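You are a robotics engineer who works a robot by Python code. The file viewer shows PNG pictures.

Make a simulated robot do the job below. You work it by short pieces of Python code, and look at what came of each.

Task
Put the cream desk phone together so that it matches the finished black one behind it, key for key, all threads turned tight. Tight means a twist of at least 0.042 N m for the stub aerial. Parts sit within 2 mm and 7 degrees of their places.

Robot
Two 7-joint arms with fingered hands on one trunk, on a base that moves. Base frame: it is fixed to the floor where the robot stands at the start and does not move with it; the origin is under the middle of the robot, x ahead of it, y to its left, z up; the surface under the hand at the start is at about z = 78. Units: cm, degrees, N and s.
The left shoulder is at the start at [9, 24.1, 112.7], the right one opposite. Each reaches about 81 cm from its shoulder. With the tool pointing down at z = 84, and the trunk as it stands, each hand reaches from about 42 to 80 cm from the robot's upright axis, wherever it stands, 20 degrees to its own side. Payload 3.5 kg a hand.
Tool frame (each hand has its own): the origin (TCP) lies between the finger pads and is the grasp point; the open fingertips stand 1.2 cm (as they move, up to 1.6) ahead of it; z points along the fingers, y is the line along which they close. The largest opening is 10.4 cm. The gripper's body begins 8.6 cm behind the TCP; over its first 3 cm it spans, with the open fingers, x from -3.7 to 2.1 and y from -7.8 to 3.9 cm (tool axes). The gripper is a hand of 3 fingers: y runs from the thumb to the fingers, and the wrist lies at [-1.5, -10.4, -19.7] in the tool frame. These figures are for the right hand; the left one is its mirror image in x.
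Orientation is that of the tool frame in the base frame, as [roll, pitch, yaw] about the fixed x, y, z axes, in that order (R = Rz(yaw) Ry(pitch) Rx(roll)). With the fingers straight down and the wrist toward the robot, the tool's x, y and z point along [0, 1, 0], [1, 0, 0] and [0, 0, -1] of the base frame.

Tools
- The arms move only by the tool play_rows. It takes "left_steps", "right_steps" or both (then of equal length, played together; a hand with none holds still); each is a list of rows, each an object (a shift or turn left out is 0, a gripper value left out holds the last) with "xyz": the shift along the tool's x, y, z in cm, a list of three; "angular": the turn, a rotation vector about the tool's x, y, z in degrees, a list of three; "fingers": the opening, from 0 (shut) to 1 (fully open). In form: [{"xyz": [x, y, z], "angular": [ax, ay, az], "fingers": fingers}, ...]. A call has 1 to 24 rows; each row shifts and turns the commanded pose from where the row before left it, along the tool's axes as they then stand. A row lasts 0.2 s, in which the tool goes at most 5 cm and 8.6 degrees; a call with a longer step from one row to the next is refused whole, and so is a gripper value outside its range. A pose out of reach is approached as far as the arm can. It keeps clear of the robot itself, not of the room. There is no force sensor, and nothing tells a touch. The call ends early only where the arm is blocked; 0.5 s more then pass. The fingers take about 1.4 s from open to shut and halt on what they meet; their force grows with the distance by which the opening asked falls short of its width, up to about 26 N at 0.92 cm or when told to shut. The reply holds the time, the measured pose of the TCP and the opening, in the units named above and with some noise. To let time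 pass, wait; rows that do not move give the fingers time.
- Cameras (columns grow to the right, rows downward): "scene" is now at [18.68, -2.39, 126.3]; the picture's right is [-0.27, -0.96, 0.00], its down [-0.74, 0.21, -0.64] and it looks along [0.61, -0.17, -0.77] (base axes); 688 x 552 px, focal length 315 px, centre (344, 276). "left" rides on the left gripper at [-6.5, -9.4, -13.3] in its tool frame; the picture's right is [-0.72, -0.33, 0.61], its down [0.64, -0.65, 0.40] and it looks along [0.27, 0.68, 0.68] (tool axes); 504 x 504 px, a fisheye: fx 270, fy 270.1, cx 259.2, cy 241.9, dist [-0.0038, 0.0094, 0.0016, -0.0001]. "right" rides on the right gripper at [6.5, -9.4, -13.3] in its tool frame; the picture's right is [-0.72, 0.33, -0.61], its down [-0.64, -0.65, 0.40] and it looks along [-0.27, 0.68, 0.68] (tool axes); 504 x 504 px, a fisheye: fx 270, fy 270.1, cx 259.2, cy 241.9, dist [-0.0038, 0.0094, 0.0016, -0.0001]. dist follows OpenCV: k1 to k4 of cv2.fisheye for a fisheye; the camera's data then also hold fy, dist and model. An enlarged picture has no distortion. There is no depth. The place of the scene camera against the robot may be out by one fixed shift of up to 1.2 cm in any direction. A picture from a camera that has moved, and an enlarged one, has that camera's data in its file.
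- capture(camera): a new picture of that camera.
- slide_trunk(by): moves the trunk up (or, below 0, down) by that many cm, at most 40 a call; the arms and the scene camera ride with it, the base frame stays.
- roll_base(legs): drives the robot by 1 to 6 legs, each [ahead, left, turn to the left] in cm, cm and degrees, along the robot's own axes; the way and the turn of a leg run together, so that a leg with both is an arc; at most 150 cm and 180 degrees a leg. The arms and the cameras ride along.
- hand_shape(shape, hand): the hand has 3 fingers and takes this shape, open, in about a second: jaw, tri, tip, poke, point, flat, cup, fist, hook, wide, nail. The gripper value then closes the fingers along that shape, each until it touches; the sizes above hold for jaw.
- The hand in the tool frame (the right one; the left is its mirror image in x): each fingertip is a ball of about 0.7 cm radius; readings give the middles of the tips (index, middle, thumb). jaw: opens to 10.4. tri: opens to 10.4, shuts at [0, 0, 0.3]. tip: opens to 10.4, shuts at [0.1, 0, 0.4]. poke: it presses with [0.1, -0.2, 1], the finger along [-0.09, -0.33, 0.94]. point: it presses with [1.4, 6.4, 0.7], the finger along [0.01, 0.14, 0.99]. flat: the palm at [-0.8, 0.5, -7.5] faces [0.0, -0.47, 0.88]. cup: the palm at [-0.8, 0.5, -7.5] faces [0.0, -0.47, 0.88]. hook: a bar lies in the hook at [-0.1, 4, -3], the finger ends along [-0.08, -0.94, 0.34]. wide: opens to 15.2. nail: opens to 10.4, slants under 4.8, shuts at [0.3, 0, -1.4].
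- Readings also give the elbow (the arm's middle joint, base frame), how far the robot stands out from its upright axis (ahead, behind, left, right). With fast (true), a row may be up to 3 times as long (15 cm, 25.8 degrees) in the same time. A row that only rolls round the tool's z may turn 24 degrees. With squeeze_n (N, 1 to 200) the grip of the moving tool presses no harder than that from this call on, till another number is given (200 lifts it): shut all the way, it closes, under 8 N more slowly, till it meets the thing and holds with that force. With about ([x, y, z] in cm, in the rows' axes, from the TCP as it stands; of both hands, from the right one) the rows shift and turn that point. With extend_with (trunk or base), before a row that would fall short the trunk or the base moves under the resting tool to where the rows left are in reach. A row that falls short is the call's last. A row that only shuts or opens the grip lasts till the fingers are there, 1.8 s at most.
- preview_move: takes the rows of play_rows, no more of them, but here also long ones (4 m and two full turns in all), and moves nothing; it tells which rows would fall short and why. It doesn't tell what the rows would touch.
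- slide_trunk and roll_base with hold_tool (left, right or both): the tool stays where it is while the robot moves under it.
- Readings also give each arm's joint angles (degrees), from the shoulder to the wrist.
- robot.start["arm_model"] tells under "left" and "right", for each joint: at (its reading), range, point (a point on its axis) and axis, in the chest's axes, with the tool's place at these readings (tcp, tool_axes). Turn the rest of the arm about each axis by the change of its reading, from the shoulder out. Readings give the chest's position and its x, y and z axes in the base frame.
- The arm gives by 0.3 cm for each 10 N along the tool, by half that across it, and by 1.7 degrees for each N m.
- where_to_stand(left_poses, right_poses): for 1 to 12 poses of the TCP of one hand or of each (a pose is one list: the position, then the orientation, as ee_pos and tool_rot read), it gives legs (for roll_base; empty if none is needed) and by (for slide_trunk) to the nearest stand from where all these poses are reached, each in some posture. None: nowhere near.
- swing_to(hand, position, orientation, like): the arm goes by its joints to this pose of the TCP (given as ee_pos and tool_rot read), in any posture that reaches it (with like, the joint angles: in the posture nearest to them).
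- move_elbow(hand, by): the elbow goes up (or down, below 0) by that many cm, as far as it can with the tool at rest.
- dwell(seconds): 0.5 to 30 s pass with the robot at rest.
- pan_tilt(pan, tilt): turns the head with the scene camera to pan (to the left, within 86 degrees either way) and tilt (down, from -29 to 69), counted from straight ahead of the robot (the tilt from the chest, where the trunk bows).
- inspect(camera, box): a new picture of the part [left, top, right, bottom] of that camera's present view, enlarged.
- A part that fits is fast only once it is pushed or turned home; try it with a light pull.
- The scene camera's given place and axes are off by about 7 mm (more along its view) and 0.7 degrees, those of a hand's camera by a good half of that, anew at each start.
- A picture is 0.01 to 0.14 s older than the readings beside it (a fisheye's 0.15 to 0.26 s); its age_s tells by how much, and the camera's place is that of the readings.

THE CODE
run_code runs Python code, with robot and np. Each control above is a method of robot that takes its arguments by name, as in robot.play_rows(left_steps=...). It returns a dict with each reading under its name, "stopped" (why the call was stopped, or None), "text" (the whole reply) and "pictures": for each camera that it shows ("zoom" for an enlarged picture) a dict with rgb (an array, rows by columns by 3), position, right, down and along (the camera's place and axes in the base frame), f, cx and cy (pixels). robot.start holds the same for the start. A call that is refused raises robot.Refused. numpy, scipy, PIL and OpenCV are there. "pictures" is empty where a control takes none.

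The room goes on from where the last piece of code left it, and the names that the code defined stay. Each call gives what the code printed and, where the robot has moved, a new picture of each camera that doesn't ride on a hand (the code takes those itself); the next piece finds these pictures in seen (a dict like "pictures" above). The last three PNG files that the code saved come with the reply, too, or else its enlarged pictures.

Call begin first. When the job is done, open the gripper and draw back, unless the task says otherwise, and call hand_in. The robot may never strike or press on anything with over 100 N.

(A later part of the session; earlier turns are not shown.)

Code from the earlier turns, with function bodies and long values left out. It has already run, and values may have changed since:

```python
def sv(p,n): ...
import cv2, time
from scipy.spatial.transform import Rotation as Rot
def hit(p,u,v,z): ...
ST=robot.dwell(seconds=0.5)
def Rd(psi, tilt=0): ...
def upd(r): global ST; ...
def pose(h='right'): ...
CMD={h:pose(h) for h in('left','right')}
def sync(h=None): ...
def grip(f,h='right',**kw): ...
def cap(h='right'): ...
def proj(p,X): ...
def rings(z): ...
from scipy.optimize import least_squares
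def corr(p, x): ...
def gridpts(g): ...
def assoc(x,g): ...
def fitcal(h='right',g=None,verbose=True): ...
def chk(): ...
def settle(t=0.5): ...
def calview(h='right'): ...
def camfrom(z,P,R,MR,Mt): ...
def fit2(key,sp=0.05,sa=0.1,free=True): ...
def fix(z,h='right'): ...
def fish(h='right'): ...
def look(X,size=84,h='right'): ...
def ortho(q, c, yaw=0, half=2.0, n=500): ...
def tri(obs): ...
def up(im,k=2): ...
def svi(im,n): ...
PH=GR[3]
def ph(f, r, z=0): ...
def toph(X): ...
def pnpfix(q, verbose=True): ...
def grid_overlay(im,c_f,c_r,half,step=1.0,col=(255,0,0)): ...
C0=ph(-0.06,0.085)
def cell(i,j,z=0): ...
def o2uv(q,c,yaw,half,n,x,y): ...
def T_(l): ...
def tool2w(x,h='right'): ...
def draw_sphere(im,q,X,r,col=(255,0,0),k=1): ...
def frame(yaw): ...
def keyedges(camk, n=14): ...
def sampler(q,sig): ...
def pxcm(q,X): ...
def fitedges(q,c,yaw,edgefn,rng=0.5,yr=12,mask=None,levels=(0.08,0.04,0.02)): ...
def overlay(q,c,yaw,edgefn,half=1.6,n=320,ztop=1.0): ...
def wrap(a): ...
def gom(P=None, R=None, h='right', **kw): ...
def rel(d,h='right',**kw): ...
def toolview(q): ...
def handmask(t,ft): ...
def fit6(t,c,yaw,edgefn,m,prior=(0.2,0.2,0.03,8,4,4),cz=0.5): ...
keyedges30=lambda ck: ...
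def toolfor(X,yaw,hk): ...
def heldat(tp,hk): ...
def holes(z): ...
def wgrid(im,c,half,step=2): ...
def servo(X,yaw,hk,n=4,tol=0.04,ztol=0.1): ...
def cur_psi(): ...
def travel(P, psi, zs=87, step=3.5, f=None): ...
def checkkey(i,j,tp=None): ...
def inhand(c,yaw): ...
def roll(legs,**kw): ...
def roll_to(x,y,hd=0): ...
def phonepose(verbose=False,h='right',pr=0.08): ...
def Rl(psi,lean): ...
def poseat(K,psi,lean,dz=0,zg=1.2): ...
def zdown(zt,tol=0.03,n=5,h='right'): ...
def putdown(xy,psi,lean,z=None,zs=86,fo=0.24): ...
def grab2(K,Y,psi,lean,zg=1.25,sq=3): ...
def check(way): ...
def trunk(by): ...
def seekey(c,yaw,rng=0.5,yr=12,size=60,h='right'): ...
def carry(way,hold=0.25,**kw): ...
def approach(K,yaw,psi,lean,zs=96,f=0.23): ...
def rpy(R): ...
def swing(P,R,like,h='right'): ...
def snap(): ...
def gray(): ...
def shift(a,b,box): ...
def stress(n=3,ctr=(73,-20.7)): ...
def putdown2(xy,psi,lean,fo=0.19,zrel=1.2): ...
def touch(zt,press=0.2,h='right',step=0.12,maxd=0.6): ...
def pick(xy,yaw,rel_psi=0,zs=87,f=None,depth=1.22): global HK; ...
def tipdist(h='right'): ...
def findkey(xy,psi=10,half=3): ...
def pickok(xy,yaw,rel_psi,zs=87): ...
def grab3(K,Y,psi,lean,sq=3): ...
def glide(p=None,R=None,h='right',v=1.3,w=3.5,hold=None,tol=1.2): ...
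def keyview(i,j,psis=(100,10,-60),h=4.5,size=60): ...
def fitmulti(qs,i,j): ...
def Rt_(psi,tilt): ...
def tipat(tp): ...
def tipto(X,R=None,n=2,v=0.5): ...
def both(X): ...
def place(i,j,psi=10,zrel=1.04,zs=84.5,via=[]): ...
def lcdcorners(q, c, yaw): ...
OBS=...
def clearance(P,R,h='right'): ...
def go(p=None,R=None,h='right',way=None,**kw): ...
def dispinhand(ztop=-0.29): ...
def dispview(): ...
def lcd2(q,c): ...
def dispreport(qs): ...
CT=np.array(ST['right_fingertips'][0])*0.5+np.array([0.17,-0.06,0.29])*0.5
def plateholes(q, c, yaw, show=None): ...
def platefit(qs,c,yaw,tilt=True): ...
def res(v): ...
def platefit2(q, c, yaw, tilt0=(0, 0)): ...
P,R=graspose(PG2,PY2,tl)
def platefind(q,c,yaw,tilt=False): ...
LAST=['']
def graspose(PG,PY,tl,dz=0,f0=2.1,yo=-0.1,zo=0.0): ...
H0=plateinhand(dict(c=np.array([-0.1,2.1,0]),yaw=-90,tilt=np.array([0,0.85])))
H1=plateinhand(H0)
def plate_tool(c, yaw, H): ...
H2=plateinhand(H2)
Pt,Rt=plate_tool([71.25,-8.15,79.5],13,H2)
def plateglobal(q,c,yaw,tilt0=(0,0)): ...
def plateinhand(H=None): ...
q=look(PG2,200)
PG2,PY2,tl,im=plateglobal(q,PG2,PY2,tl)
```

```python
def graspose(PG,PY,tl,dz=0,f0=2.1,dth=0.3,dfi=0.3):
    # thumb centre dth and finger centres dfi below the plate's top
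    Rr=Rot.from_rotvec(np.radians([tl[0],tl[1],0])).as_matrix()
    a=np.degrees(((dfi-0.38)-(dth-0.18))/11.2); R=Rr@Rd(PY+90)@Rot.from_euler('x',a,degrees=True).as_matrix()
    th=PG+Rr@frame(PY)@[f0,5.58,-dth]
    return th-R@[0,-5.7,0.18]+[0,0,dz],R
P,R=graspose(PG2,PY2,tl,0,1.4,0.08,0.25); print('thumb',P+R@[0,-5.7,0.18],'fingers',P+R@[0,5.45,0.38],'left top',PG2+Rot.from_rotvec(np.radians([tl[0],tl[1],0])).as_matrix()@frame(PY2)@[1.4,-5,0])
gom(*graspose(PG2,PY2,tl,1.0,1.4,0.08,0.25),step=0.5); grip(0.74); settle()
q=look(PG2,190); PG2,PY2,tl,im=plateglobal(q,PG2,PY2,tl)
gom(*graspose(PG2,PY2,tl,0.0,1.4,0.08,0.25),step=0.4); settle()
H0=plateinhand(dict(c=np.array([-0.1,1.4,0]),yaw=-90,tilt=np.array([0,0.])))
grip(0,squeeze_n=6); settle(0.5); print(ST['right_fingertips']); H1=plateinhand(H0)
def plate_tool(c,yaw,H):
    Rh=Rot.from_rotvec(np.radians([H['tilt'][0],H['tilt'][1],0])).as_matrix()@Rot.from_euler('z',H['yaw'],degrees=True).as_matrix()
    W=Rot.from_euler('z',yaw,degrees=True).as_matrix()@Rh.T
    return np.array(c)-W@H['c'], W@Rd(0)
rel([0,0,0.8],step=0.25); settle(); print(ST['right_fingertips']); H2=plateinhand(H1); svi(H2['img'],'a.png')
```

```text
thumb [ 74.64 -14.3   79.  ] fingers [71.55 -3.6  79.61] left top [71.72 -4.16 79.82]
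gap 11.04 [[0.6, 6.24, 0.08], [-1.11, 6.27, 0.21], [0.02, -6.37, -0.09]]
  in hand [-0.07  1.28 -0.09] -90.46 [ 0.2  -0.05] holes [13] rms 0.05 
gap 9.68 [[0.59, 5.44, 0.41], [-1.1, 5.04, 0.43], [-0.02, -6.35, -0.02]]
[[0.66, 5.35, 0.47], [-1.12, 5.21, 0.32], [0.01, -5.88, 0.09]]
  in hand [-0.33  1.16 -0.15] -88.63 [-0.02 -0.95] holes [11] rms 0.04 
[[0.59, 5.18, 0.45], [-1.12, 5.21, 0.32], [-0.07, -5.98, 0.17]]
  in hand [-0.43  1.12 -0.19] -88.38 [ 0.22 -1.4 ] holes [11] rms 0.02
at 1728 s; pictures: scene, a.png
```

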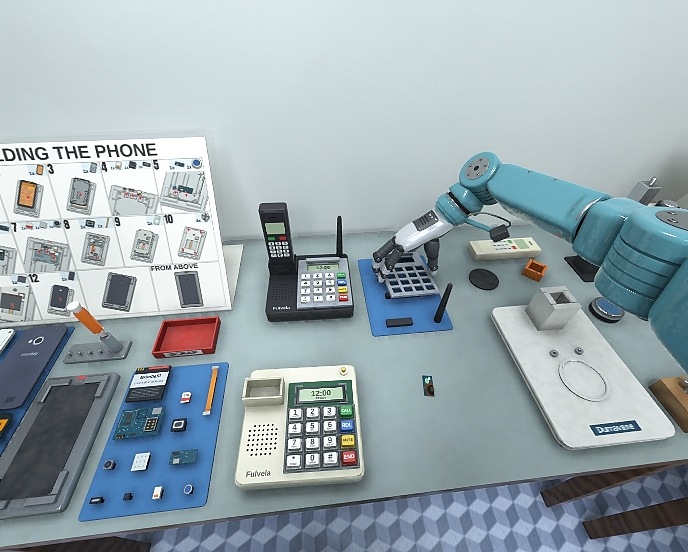

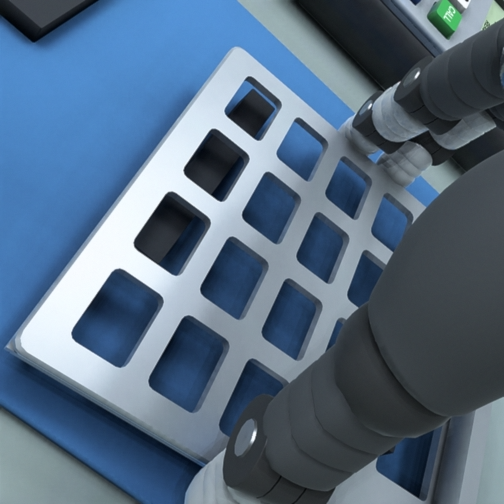

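```python
Pt,Rt=plate_tool([71.25,-8.15,79.5],13,H2); gom(Pt+[0,0,0.45],Rt,step=0.3,ang=1.5); settle()
H2=plateinhand(H2); print(H2)
Pt,Rt=plate_tool([71.25,-8.15,79.5],13,H2); gom(Pt,Rt,step=0.2,ang=1); grip(0.78)
settle()
print(pose('right'))
import inspect as _i
```

```text
  in hand [-0.42  1.17 -0.17] -89.07 [ 2.26 -1.2 ] holes [11] rms 0.02 
{'c': array([-0.42,  1.17, -0.17]), 'yaw': np.float64(-89.07418846488402), 'tilt': array([ 2.26, -1.2 ]), 'img': array([[[ 70, 116, 175],
        [ 74, 119, 174],
        [ 80, 119, 166],
        ...,
        [188, 219, 189],
        [187, 217, 187],
        [189, 219, 189]],

       [[ 77, 121, 174],
        [ 77, 116, 163],
        [ 65,  95, 131],
        ...,
        [191, 222, 191],
        [190, 220, 191],
        [193, 222, 193]],

       [[ 84, 118, 160],
        [ 64,  91, 126],
        [ 52,  71,  96],
        ...,
        [189, 220, 189],
        [192, 221, 193],
        [172, 199, 174]],

       ...,

       [[ 72, 126, 185],
        [ 71, 125, 184],
        [ 72, 125, 185],
        ...,
        [142, 164, 169],
        [142, 163, 168],
        [143, 165, 170]],

       [[ 74, 126, 186],
        [ 71, 125, 184],
        [ 71, 125, 185],
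        ...,
        [142, 164, 169],
        [142, 163, 168],
        [141, 164, 168]],

       [[ 72, 125, 185],
        [ 72, 126, 185],
        [ 71, 125, 185],
        ...,
        [140, 162, 167],
        [140, 162, 167],
        [140, 163, 166]]], shape=(504, 504, 3), dtype=uint8)}
gap 11.84 [[0.61, 6.52, -0.25], [-1.07, 6.63, 0.0], [-0.01, -6.7, -0.22]]
(array([72.35, -7.5 , 79.64]), array([[-0.98, -0.21,  0.05],
       [-0.21,  0.98, -0.01],
       [-0.04, -0.02, -1.  ]]))
at 1733 s; pictures: scene, 2793_zoom.png
```

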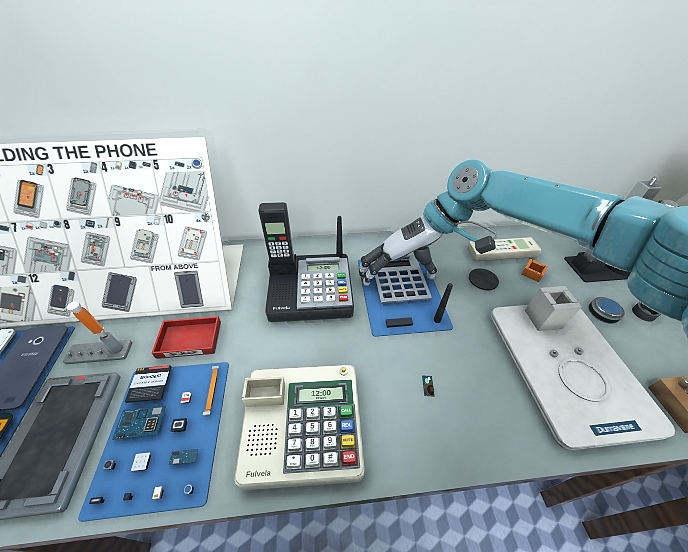

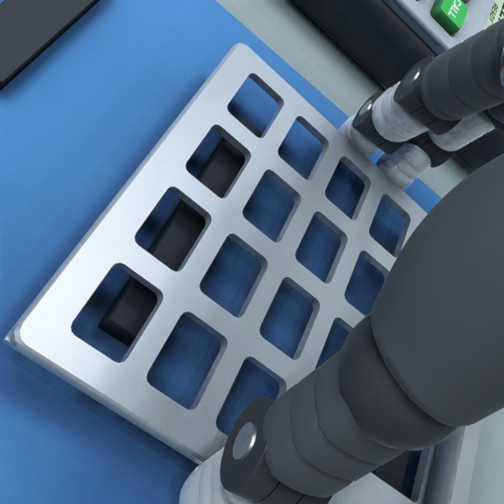

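```python
q=look([71.25,-8.15,79.5],170)
PG,PY,tl,im=plateglobal(q,[71.25,-8.15,79.5],13,(0,0)); print(PG,PY,tl,LAST)
print(ST.keys())
print({k:v for k,v in ST.items() if k not in('pictures','text')})
```

```text
[71.31 -8.19 79.5 ] 13.104850943861464 [ 0.07 -0.21] ['holes [13] size [1.76 1.37] rms 0.04 ']
dict_keys(['stopped', 'text', 't', 'left_ee_pos', 'left_tool_rot', 'left_finger_gap', 'left_shape', 'left_fingertips', 'left_joint angles', 'left_elbow', 'right_ee_pos', 'right_tool_rot', 'right_finger_gap', 'right_shape', 'right_fingertips', 'right_joint angles', 'right_elbow', 'trunk travel left (down, up)', 'robot x, y, heading', 'stands out', 'chest position', 'chest axes', 'head pan, tilt', 'pictures'])
{'stopped': None, 't': 1733.1, 'left_ee_pos': [28.97, 42.5, 105.91], 'left_tool_rot': [179.9, 0.1, 109.6], 'left_finger_gap': 10.39, 'left_shape': 'jaw', 'left_fingertips': [[-0.71, 5.81, 0.34], [1.03, 5.83, 0.39], [-0.01, -5.86, 0.24]], 'left_joint angles': [61.4, 118.1, -25.1, 135.7, 102.5, -63.1, 33.6], 'left_elbow': [-8.74, 42.64, 121.61], 'right_ee_pos': [72.35, -7.5, 79.64], 'right_tool_rot': [-178.8, 2.5, -168.1], 'right_finger_gap': 11.88, 'right_shape': 'wide', 'right_fingertips': [[0.61, 6.52, -0.25], [-1.07, 6.63, 0.0], [-0.01, -6.7, -0.22]], 'right_joint angles': [89.3, 38.7, -89.7, 60.1, 119.2, -61.7, -73.5], 'right_elbow': [52.89, -32.95, 105.38], 'trunk travel left (down, up)': [-20.9, 54.6], 'robot x, y, heading': [7.03, -6.12, 19.5], 'stands out': [65.4, 24.0, 58.8, 46.7], 'chest position': [14.05, -3.48, 111.58], 'chest axes': [[0.9219, 0.3249, -0.211], [-0.3324, 0.9431, 0.0], [0.199, 0.0701, 0.9775]], 'head pan, tilt': [-12.0, 46.0]}
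at 1733 s; pictures: 2798_zoom.png
```

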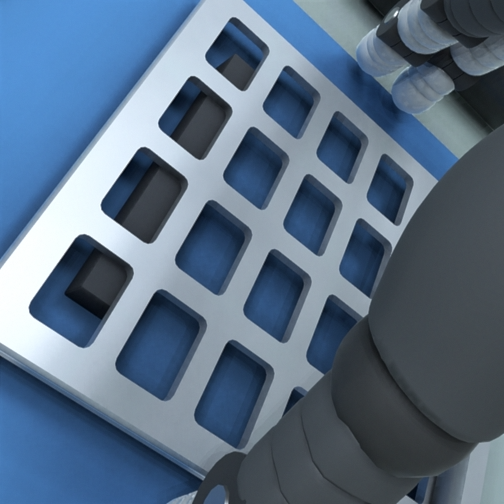

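```python
Pg,Rg=graspose(PG,PY,tl,0,2.0,0.36,0.36); print(Pg, Rg@[0,-5.7,0.18]+Pg)
grip(0.76)
gom(Pg+[0,0,0.3],Rg,step=0.3,ang=1.5); settle(); gom(Pg,Rg,step=0.2,ang=1); settle(); print(pose()[0]-Pg)
P_,R_=pose(); print([P_+R_@np.array(t) for t in ST['right_fingertips']])
r=grip(0.0,squeeze_n=6); settle()
P_,R_=pose(); print([P_+R_@np.array(t) for t in ST['right_fingertips']])
t=toolview(look(tool2w([1.9,0,0]),190))
q=look(PG,170); PG3,PY3,tl3,im=plateglobal(q,PG,PY,tl); print(PG3,PY3,tl3,LAST)
```

```text
[73.23 -7.63 79.43] [ 74.52 -13.17  79.15]
gap 11.84 [[0.54, 6.22, -0.14], [-1.08, 6.41, -0.07], [0.05, -5.98, 0.02]]
[-0.08 -0.   -0.04]
[array([71.1 , -1.43, 79.52]), array([72.73, -1.02, 79.53]), array([ 74.62, -13.99,  79.31])]
gap 9.69 [[0.6, 5.61, 0.39], [-1.19, 5.55, 0.42], [-0.01, -5.73, 0.24]]
[array([71.22, -2.29, 79.21]), array([72.91, -1.97, 79.23]), array([ 74.35, -13.21,  79.1 ])]
[71.26 -8.02 79.5 ] 12.376314464239336 [ 0.03 -0.08] ['holes [14] size [1.76 1.37] rms 0.04 ']
at 1739 s; pictures: scene, 2806_zoom.png, 2807_zoom.png
```

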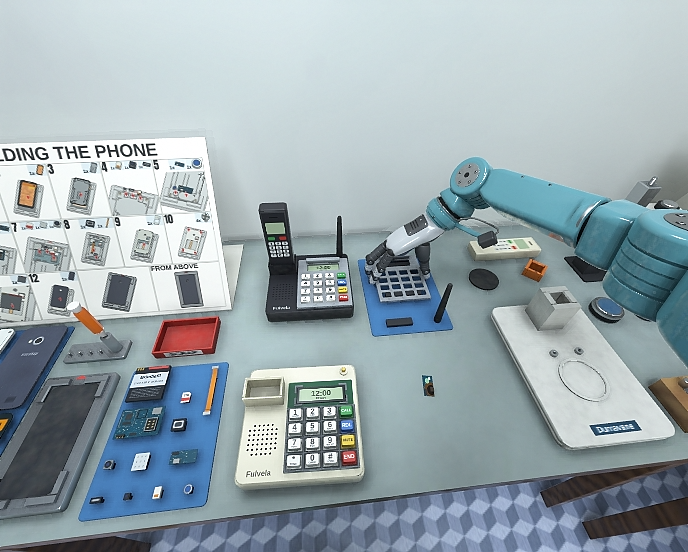

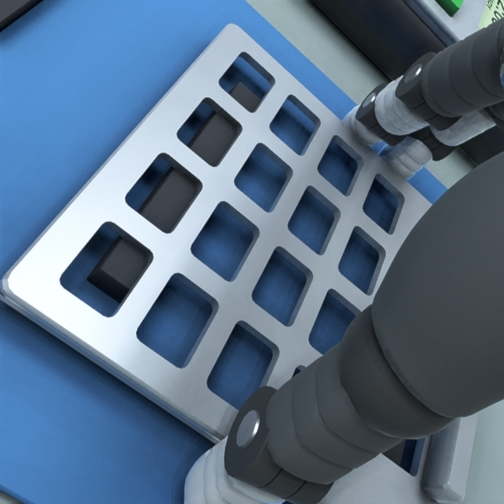

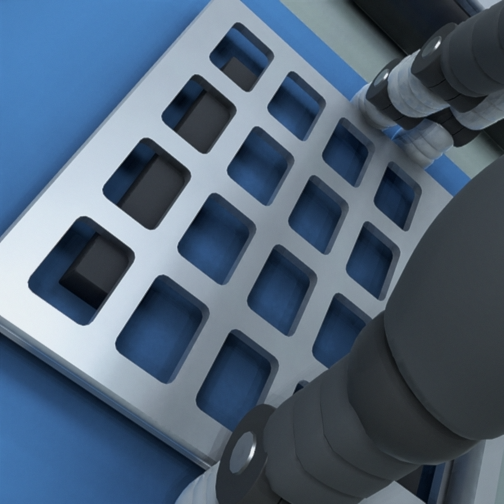

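```python
H3=plateinhand(dict(c=np.array([-0.1,2.0,0.1]),yaw=-90,tilt=(0,0)))
P0,R0=CMD['right']
go(P0+[0,0,0.8],R0,step=0.25,quiet=True); settle()
H4=plateinhand(H3); print(ST['right_finger_gap'],ST['right_fingertips'])
upd(robot.dwell(2.0))
H5=plateinhand(H4); print(ST['right_finger_gap'],ST['right_fingertips'])
```

```text
in hand [0.03 1.84 0.03] -90.52 [0.1  1.26] holes [14] rms 0.05 
  in hand [ 0.03  1.85 -0.07] -90.53 [-0.49  0.93] holes [12] rms 0.02 
9.69 [[0.6, 5.61, 0.39], [-1.01, 5.61, 0.41], [0.02, -5.64, 0.31]]
Traceback (most recent call last):
  File "code132", line 5, in <module>
    upd(robot.dwell(2.0))
        ~~~~~~~~~~~^^^^^
TypeError: Robot.__getattr__.<locals>.call() takes 0 positional arguments but 1 was given
at 1741 s; pictures: scene, 2809_zoom.png, 2812_zoom.png
```

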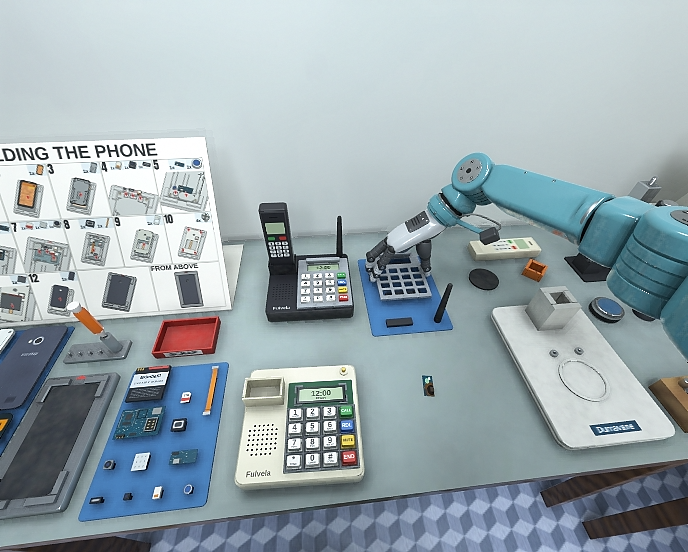

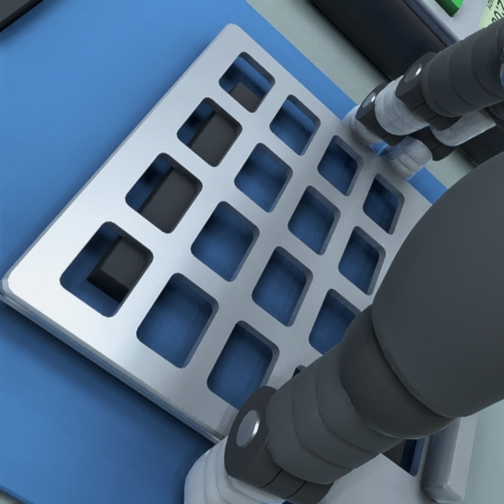

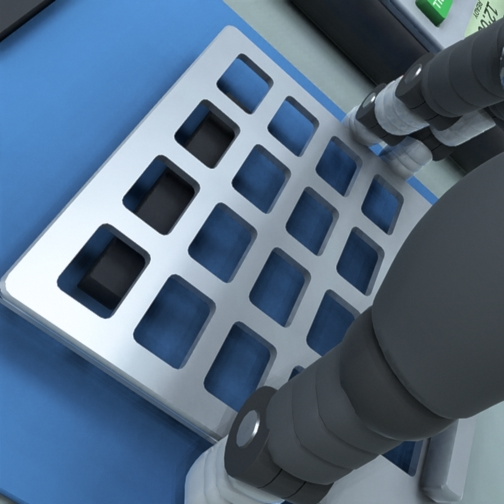

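```python
upd(robot.dwell(seconds=2.0))
H5=plateinhand(H4); print(ST['right_finger_gap'],ST['right_fingertips'])
# plan the way
Pend,Rend=plate_tool(ph(0,0)+[0,0,4.0],PH,H5); print(Pend,Rend,ph(0,0))
P0,R0=CMD['right']
way=[(P0+[0,0,2],R0)]
print(OBS)
```

```text
in hand [ 0.03  1.85 -0.07] -90.54 [-0.51  0.96] holes [12] rms 0.03 
9.7 [[0.6, 5.61, 0.39], [-1.01, 5.61, 0.41], [0.02, -5.64, 0.31]]
[42.41  3.11 85.08] [[-0.98 -0.19 -0.01]
 [-0.19  0.98  0.01]
 [ 0.01  0.02 -1.  ]] [40.59  2.78 81.03]
{'aerial': ((64.1, -15.0), 88.0, 0.65), 'baerial': ((75.7, 4.95), 91.3, 0.65), 'bhandset': ((70.3, 16.3), 94.0, 3.2), 'post': ((66.3, -33.3), 84.5, 3.3), 'column': ((82.2, -47.9), 97, 2.0), 'scope': ((82, -56), 93, 7)}
at 1743 s; pictures: scene, 2815_zoom.png
```

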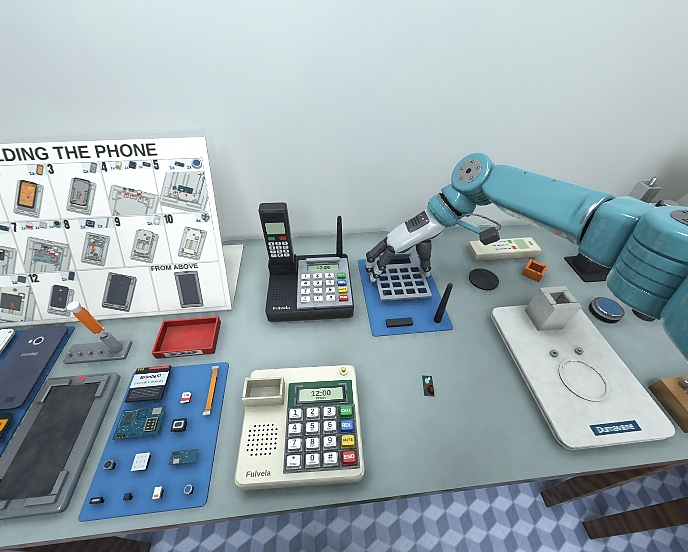

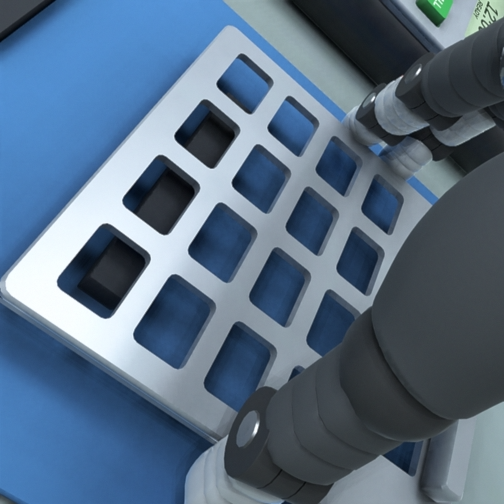

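```python
P0,R0=CMD['right']
way=[(np.r_[P0[:2],91.0],R0),(np.array([55,-4.0,91.0]),Rend),(Pend+[0,0,2.0],Rend)]
carry(way,hold=5)
settle()
H6=plateinhand(H5)
```

```text
[73.26 -7.78 91.1 ] 9.59 [0.58, 5.53, 0.32] [-0.03, -5.72, 0.33]
   [54.78 -4.05 91.14] 9.58 [0.58, 5.53, 0.32] [-0.06, -5.62, 0.35]
   [42.33  3.07 87.28] 9.55 [0.71, 5.67, 0.38] [-0.01, -5.66, 0.17]
Traceback (most recent call last):
  File "code127", line 19, in plateglobal
    return platefit2(q,v[:3],v[3],v[4:])
  File "code122", line 8, in platefit2
    c2,yaw,t2,im=platefind(q2,c,yaw,True); c=c+Rr@(c2-c); tl=tl+t2
                 ~~~~~~~~~^^^^^^^^^^^^^^^
  File "code124", line 9, in platefind
    with contextlib.redirect_stdout(buf): out=platefit([q],best[1],yaw,tilt)
                                              ~~~~~~~~^^^^^^^^^^^^^^^^^^^^^^
  File "code118", line 31, in platefit
    print('holes',[len(h_) for h_,_ in H],'size',np.round(np.vstack([h_ for h_,_ in H if len(h_)])[:,4:].mean(0),3),'rms',round(np.sqrt(np.mean(s.fun**2))*0.3,2),'centre',c+v[:3],'yaw %.2f'%(yaw+v[3]),'tilt',v[4:])
                                                          ~~~~~~~~~^^^^^^^^^^^^^^^^^^^^^^^^^^^^^^^
ValueError: need at least one array to concatenate
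at 1759 s; pictures: scene, 2823_zoom.png
```

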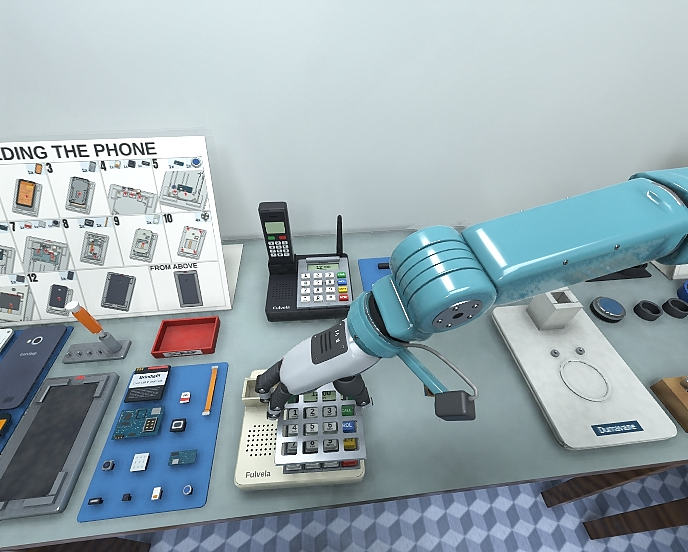

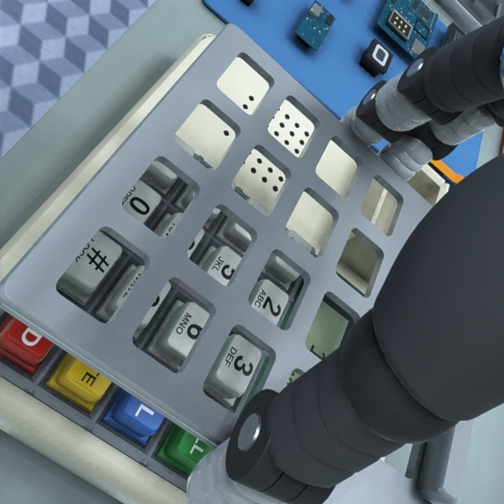

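```python
from PIL import Image, ImageDraw
def rect(c,F,a,b): return np.array([c+F@np.array([sa*a/2,sb*b/2,0]) for sa,sb in((1,1),(1,-1),(-1,-1),(-1,1),(1,1))])
def Hframe(H): return Rot.from_rotvec(np.radians([H['tilt'][0],H['tilt'][1],0])).as_matrix()@frame(H['yaw'])
GG=np.array([[(1.5-i)*1.907,(j-1.5)*2.31,0] for i in range(4) for j in range(4)])
def ovl(q,H,name,keyz=1.0,ks=(1.1,1.5),S=2):
    im=Image.fromarray(q['rgb']).resize((q['rgb'].shape[1]*S,q['rgb'].shape[0]*S),Image.LANCZOS); d=ImageDraw.Draw(im)
    def pl(q_,X,col): d.line([tuple((u+0.5)*S) for u in proj(q_,X)],fill=col,width=1)
    if H is not None:
        t=toolview(q); F=Hframe(H)
        for g in GG: pl(t,rect(H['c']+F@g,F,1.36,1.76),(255,0,0))
    F=frame(PH)
    if keyz is not None:
        for i in range(4):
            for j in range(4): pl(q,rect(cell(i,j,0)*[1,1,0]+[0,0,C0[2]+keyz],F,*ks),(0,255,255))
    im.save(name)
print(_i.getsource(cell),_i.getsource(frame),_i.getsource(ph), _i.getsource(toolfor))
Pt,Rt=plate_tool(ph(0,0)+[0,0,2.6],PH,H5)
gom(Pt,Rt,step=0.4); settle()
q=look(tool2w([1.9,0,0.8]),190); ovl(q,H5,'a.png')
print(pose()[0]-Pt)
```

```text
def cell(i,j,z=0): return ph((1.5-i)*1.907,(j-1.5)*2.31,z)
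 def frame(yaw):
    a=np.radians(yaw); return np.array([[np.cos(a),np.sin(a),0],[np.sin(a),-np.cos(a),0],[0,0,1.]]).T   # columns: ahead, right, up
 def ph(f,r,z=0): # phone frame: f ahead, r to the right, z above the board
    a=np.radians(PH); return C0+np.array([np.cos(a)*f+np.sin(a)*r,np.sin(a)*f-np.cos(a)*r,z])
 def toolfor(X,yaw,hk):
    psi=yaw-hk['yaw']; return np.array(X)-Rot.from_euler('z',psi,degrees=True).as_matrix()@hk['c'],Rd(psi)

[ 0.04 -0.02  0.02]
at 1762 s; pictures: scene, a.png
```

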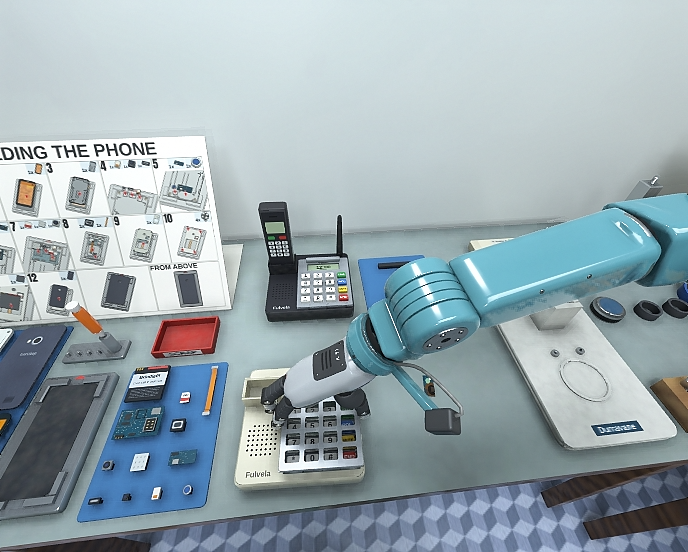

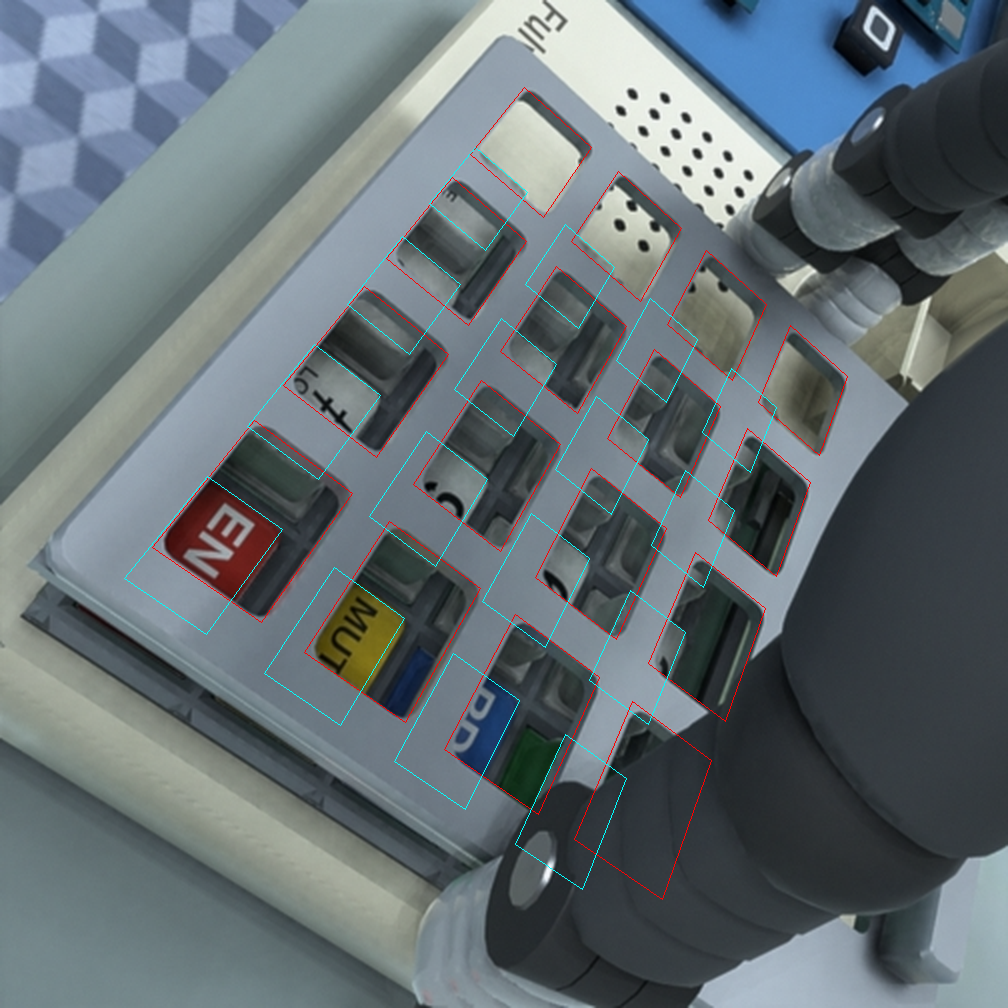

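```python
Pt,Rt=plate_tool(ph(0,0)+[0,0,1.65],PH,H5)
gom(Pt,Rt,step=0.25); settle()
print(pose()[0]-Pt)
tp=phonepose(True); print(tp[0]-Pt, np.degrees(Rot.from_matrix(tp[1]@Rt.T).as_rotvec()))
q=look(tool2w([1.9,0,0.3]),170); ovl(q,H5,'a.png')
look(ph(2,0,1),110,'scene')
```

```text
[-0.16  0.08  0.02]
pnp [24] [ 0.08  0.02 -0.11 -0.03 -0.   -0.03]
[-0.08  0.1  -0.09] [-0.08 -0.03 -0.02]
at 1763 s; pictures: scene, a.png
```

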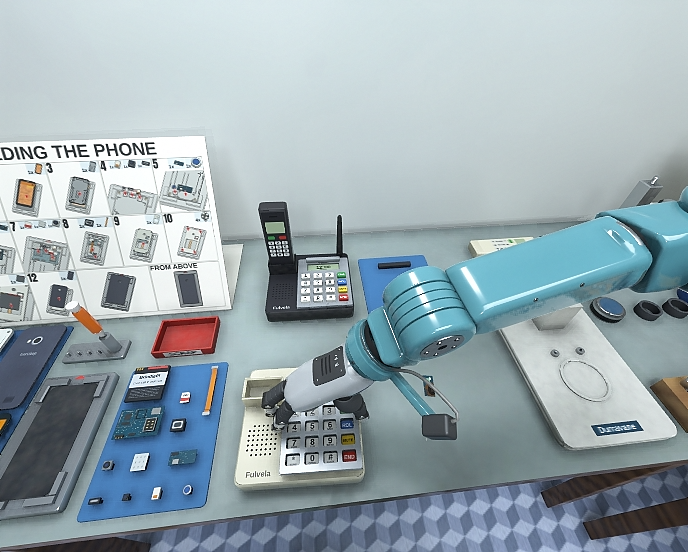

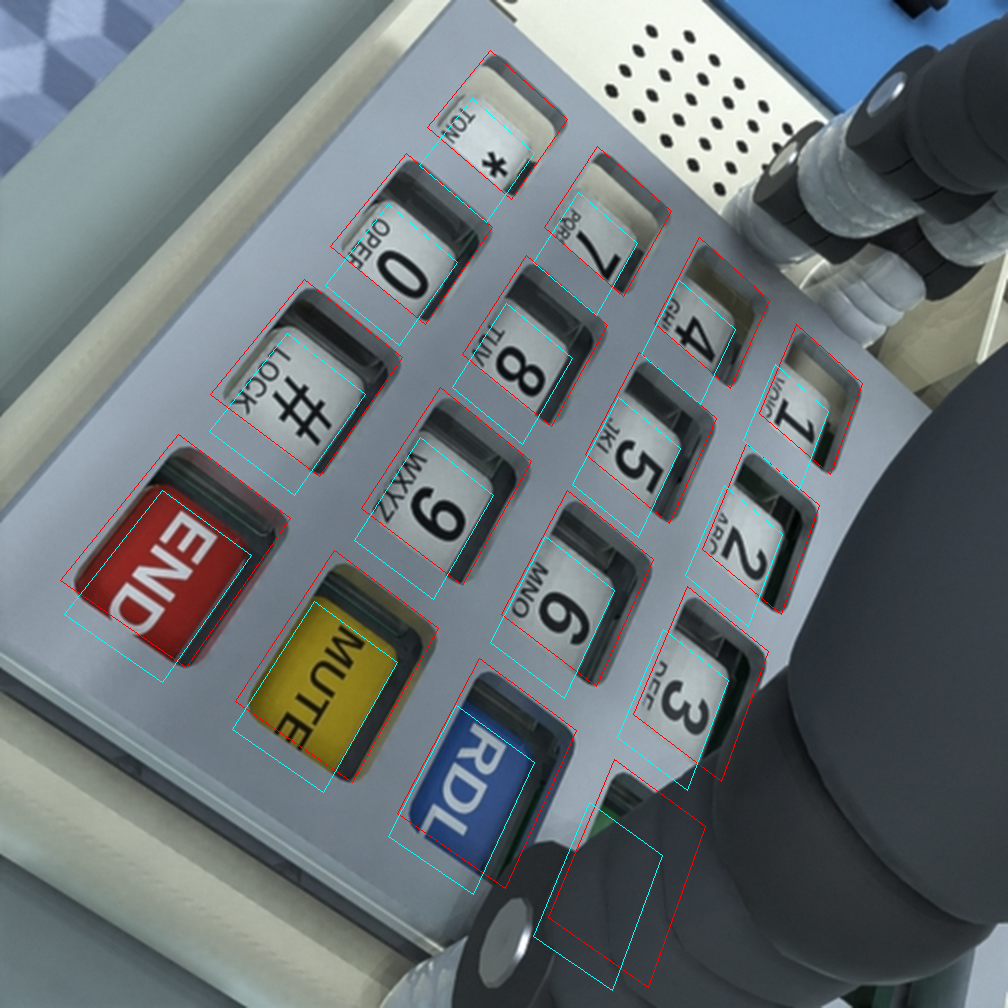

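```python
rel([0.06,-0.07,0]) if False else None
Pc,Rc=CMD['right']; go(Pc+[0.06,-0.07,0],Rc,quiet=True); settle()
tp=phonepose(True); print(tp[0]-Pt)
Pc,Rc=CMD['right']; go(Pc+[0,0,-0.35],Rc,step=0.12,quiet=True); settle()
tp=phonepose(True); print(tp[0]-Pt,ST['right_finger_gap'],ST['right_fingertips'])
q=look(tool2w([1.9,0,0.3]),170); ovl(q,H5,'a.png')
```

```text
pnp [25] [ 0.03 -0.01 -0.    0.02  0.01 -0.02]
[-0.05  0.01 -0.11]
pnp [30] [-0.    0.13  0.12  0.03  0.02  0.01]
[-0.06  0.   -0.45] 9.45 [[0.66, 5.62, 0.36], [-1.08, 5.53, 0.38], [0.01, -5.55, 0.19]]
at 1766 s; pictures: scene, a.png
```

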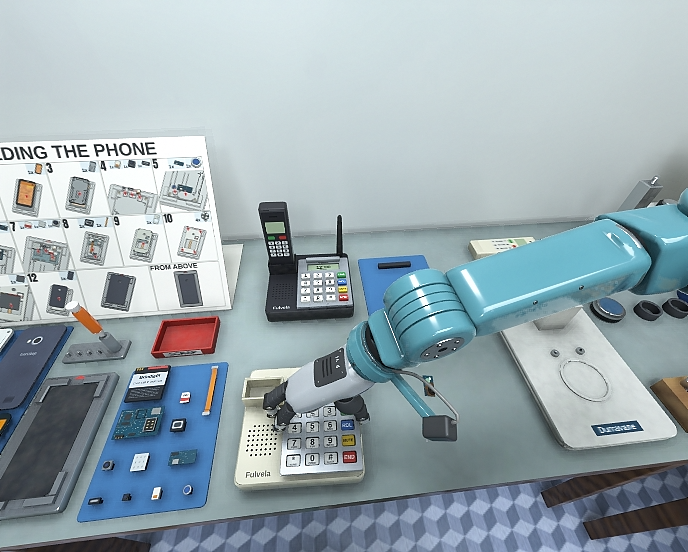

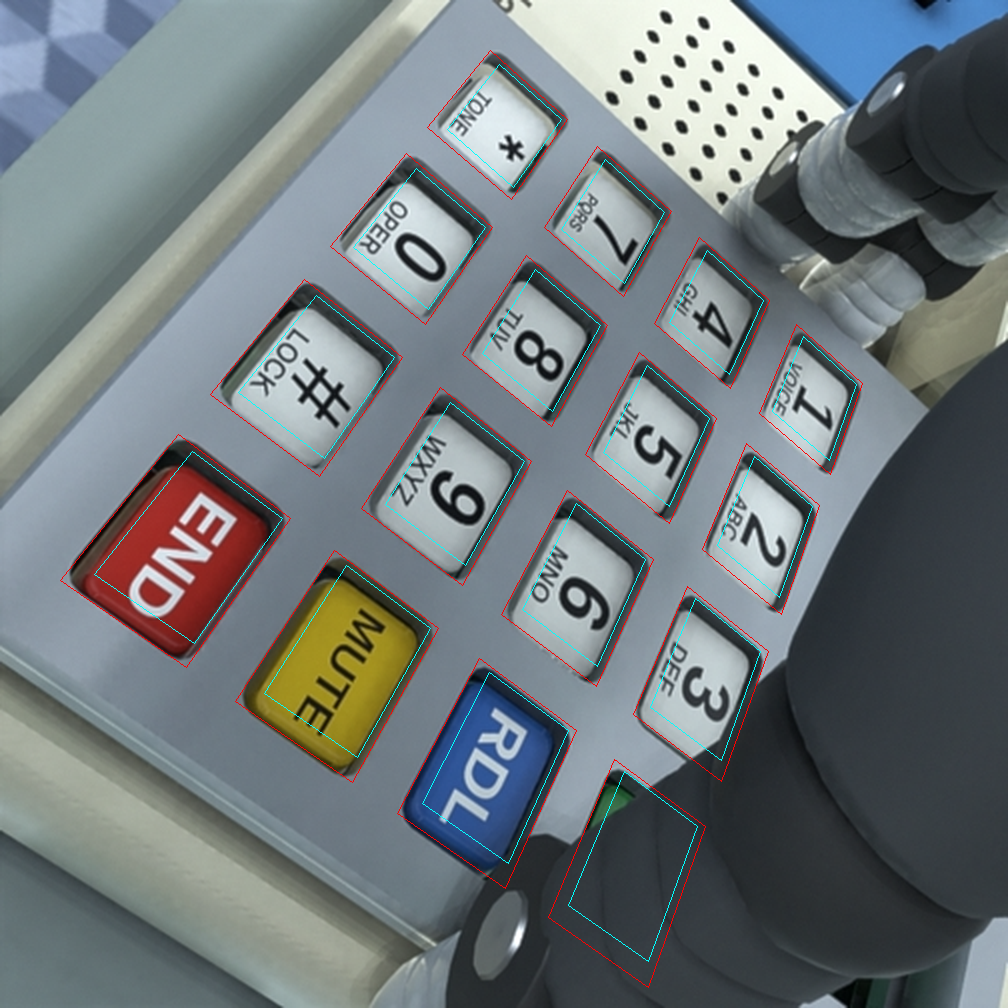

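```python
Pc,Rc=CMD['right']; go(Pc+[0,0,-0.22],Rc,step=0.08,quiet=True); settle()
tp=phonepose(True); print(tp[0]-Pt,ST['right_finger_gap'],ST['right_fingertips'])
q=look(tool2w([1.9,0,0.3]),170); ovl(q,H5,'a.png',keyz=None)
grip(0.75); settle()
q=look(tool2w([1.9,0,0.3]),170); ovl(q,H5,'b.png',keyz=None)
Pc,Rc=CMD['right']; go(Pc+[0,0,4],Rc,step=0.5,quiet=True); settle()
q=look(ph(2,0,0.6),170); ovl(q,None,'c.png')
```

```text
pnp [31] [-0.03 -0.05 -0.11  0.01  0.06  0.01]
[ 0.05 -0.03 -0.62] 9.44 [[0.66, 5.62, 0.36], [-1.08, 5.53, 0.38], [0.03, -5.6, 0.27]]
gap 11.42 [[0.62, 6.37, 0.06], [-1.13, 6.44, 0.06], [0.01, -6.39, -0.12]]
at 1772 s; pictures: scene, a.png, b.png, c.png
```

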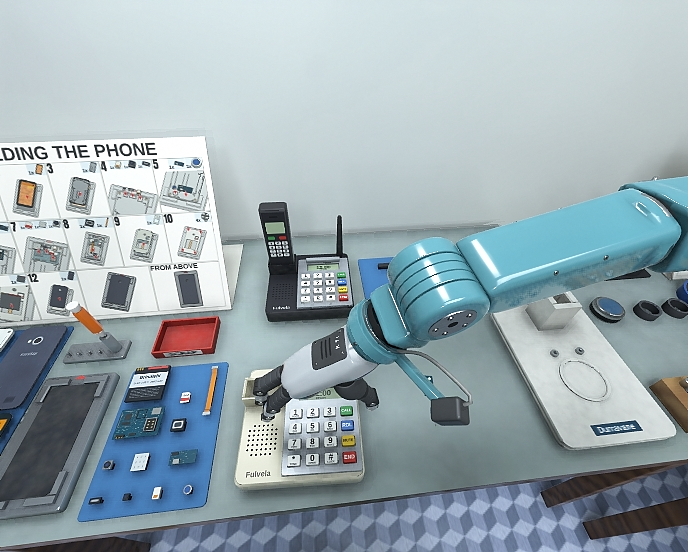

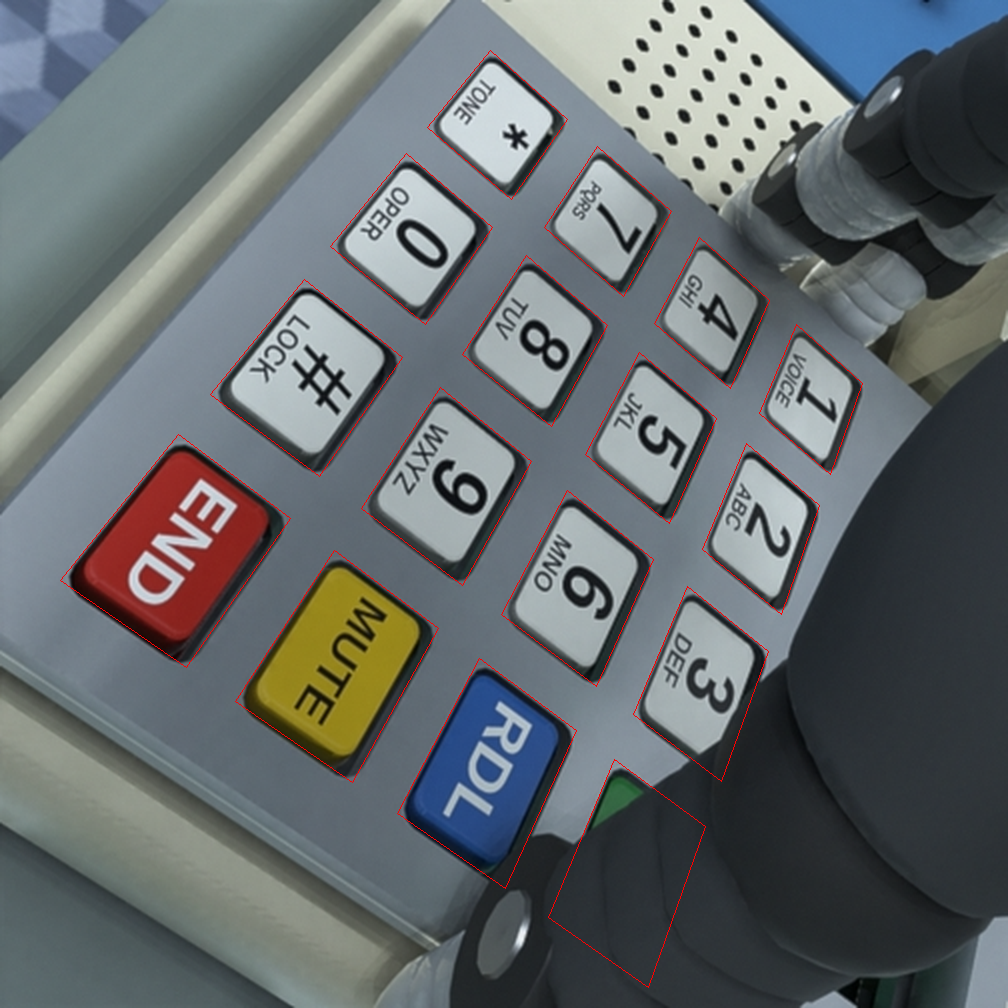

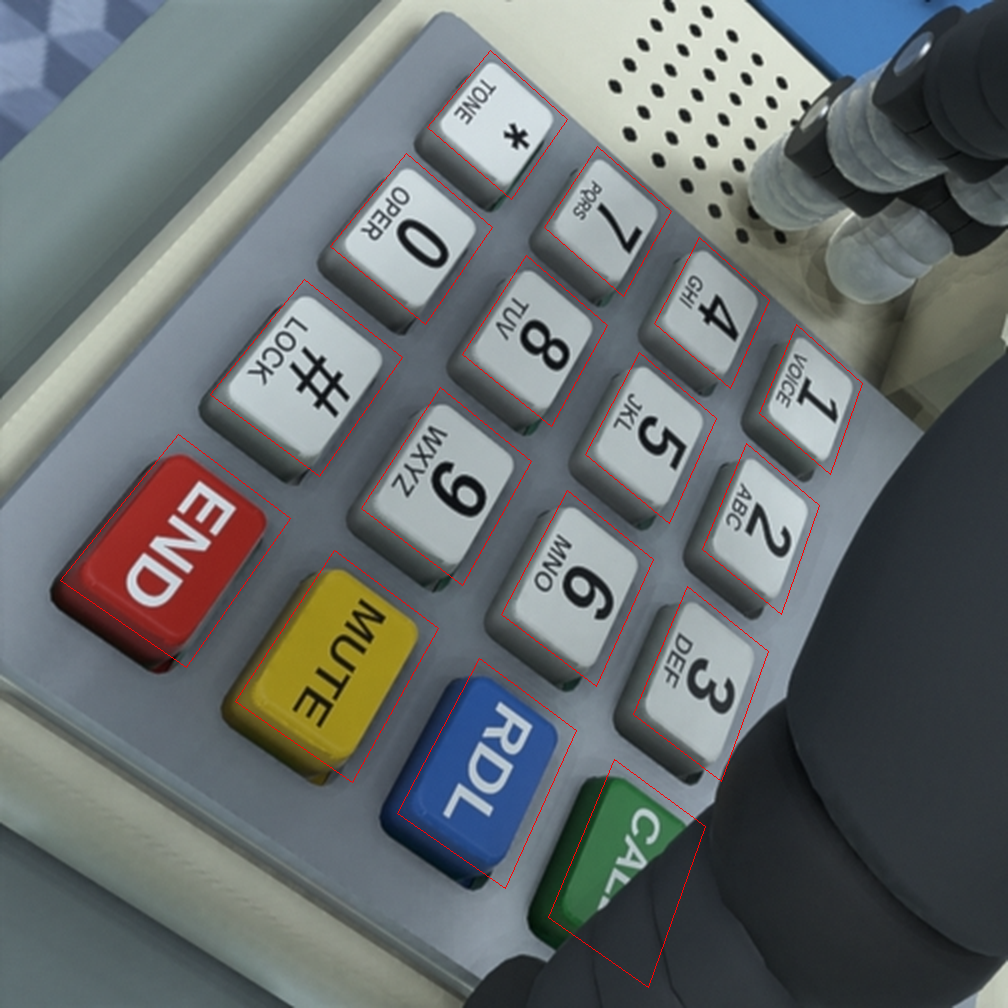

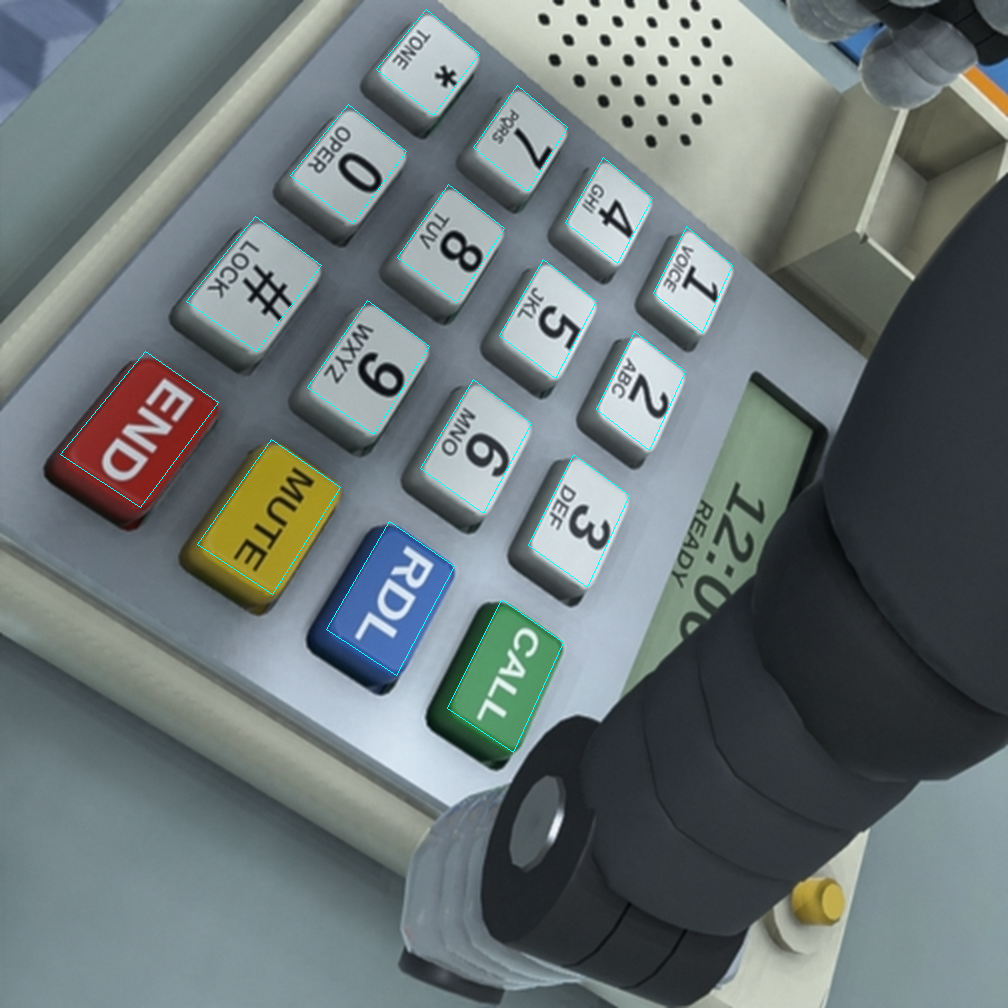

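```python
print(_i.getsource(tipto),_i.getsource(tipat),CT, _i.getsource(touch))
Pc,Rc=CMD['right']; go(Pc+[0,-3,2.5],Rc,step=1,quiet=True); settle()
sv(look(ph(-3,4,0.5),60)['rgb'],'a.png') if False else None
q1=look(ph(-3,4,0.5),60); q2=look(ph(2,4.5,0.5),90)
q3=look(ph(2,0,0.5),130,'scene')
```

```text
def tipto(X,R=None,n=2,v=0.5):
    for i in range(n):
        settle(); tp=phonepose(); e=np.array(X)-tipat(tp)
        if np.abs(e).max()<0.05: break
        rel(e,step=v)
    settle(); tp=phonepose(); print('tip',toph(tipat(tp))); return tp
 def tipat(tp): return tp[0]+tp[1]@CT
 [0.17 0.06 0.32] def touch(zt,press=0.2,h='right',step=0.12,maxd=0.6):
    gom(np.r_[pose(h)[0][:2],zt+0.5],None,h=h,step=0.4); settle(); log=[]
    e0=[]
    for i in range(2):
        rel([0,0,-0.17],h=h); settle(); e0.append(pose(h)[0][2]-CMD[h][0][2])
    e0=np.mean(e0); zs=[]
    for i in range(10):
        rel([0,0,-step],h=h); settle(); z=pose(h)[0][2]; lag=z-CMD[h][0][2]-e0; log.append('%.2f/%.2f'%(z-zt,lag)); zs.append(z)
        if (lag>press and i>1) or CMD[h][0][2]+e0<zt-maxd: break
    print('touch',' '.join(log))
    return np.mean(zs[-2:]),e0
at 1774 s; pictures: scene, 2861_zoom.png, 2862_zoom.png, 2864_zoom.png
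```

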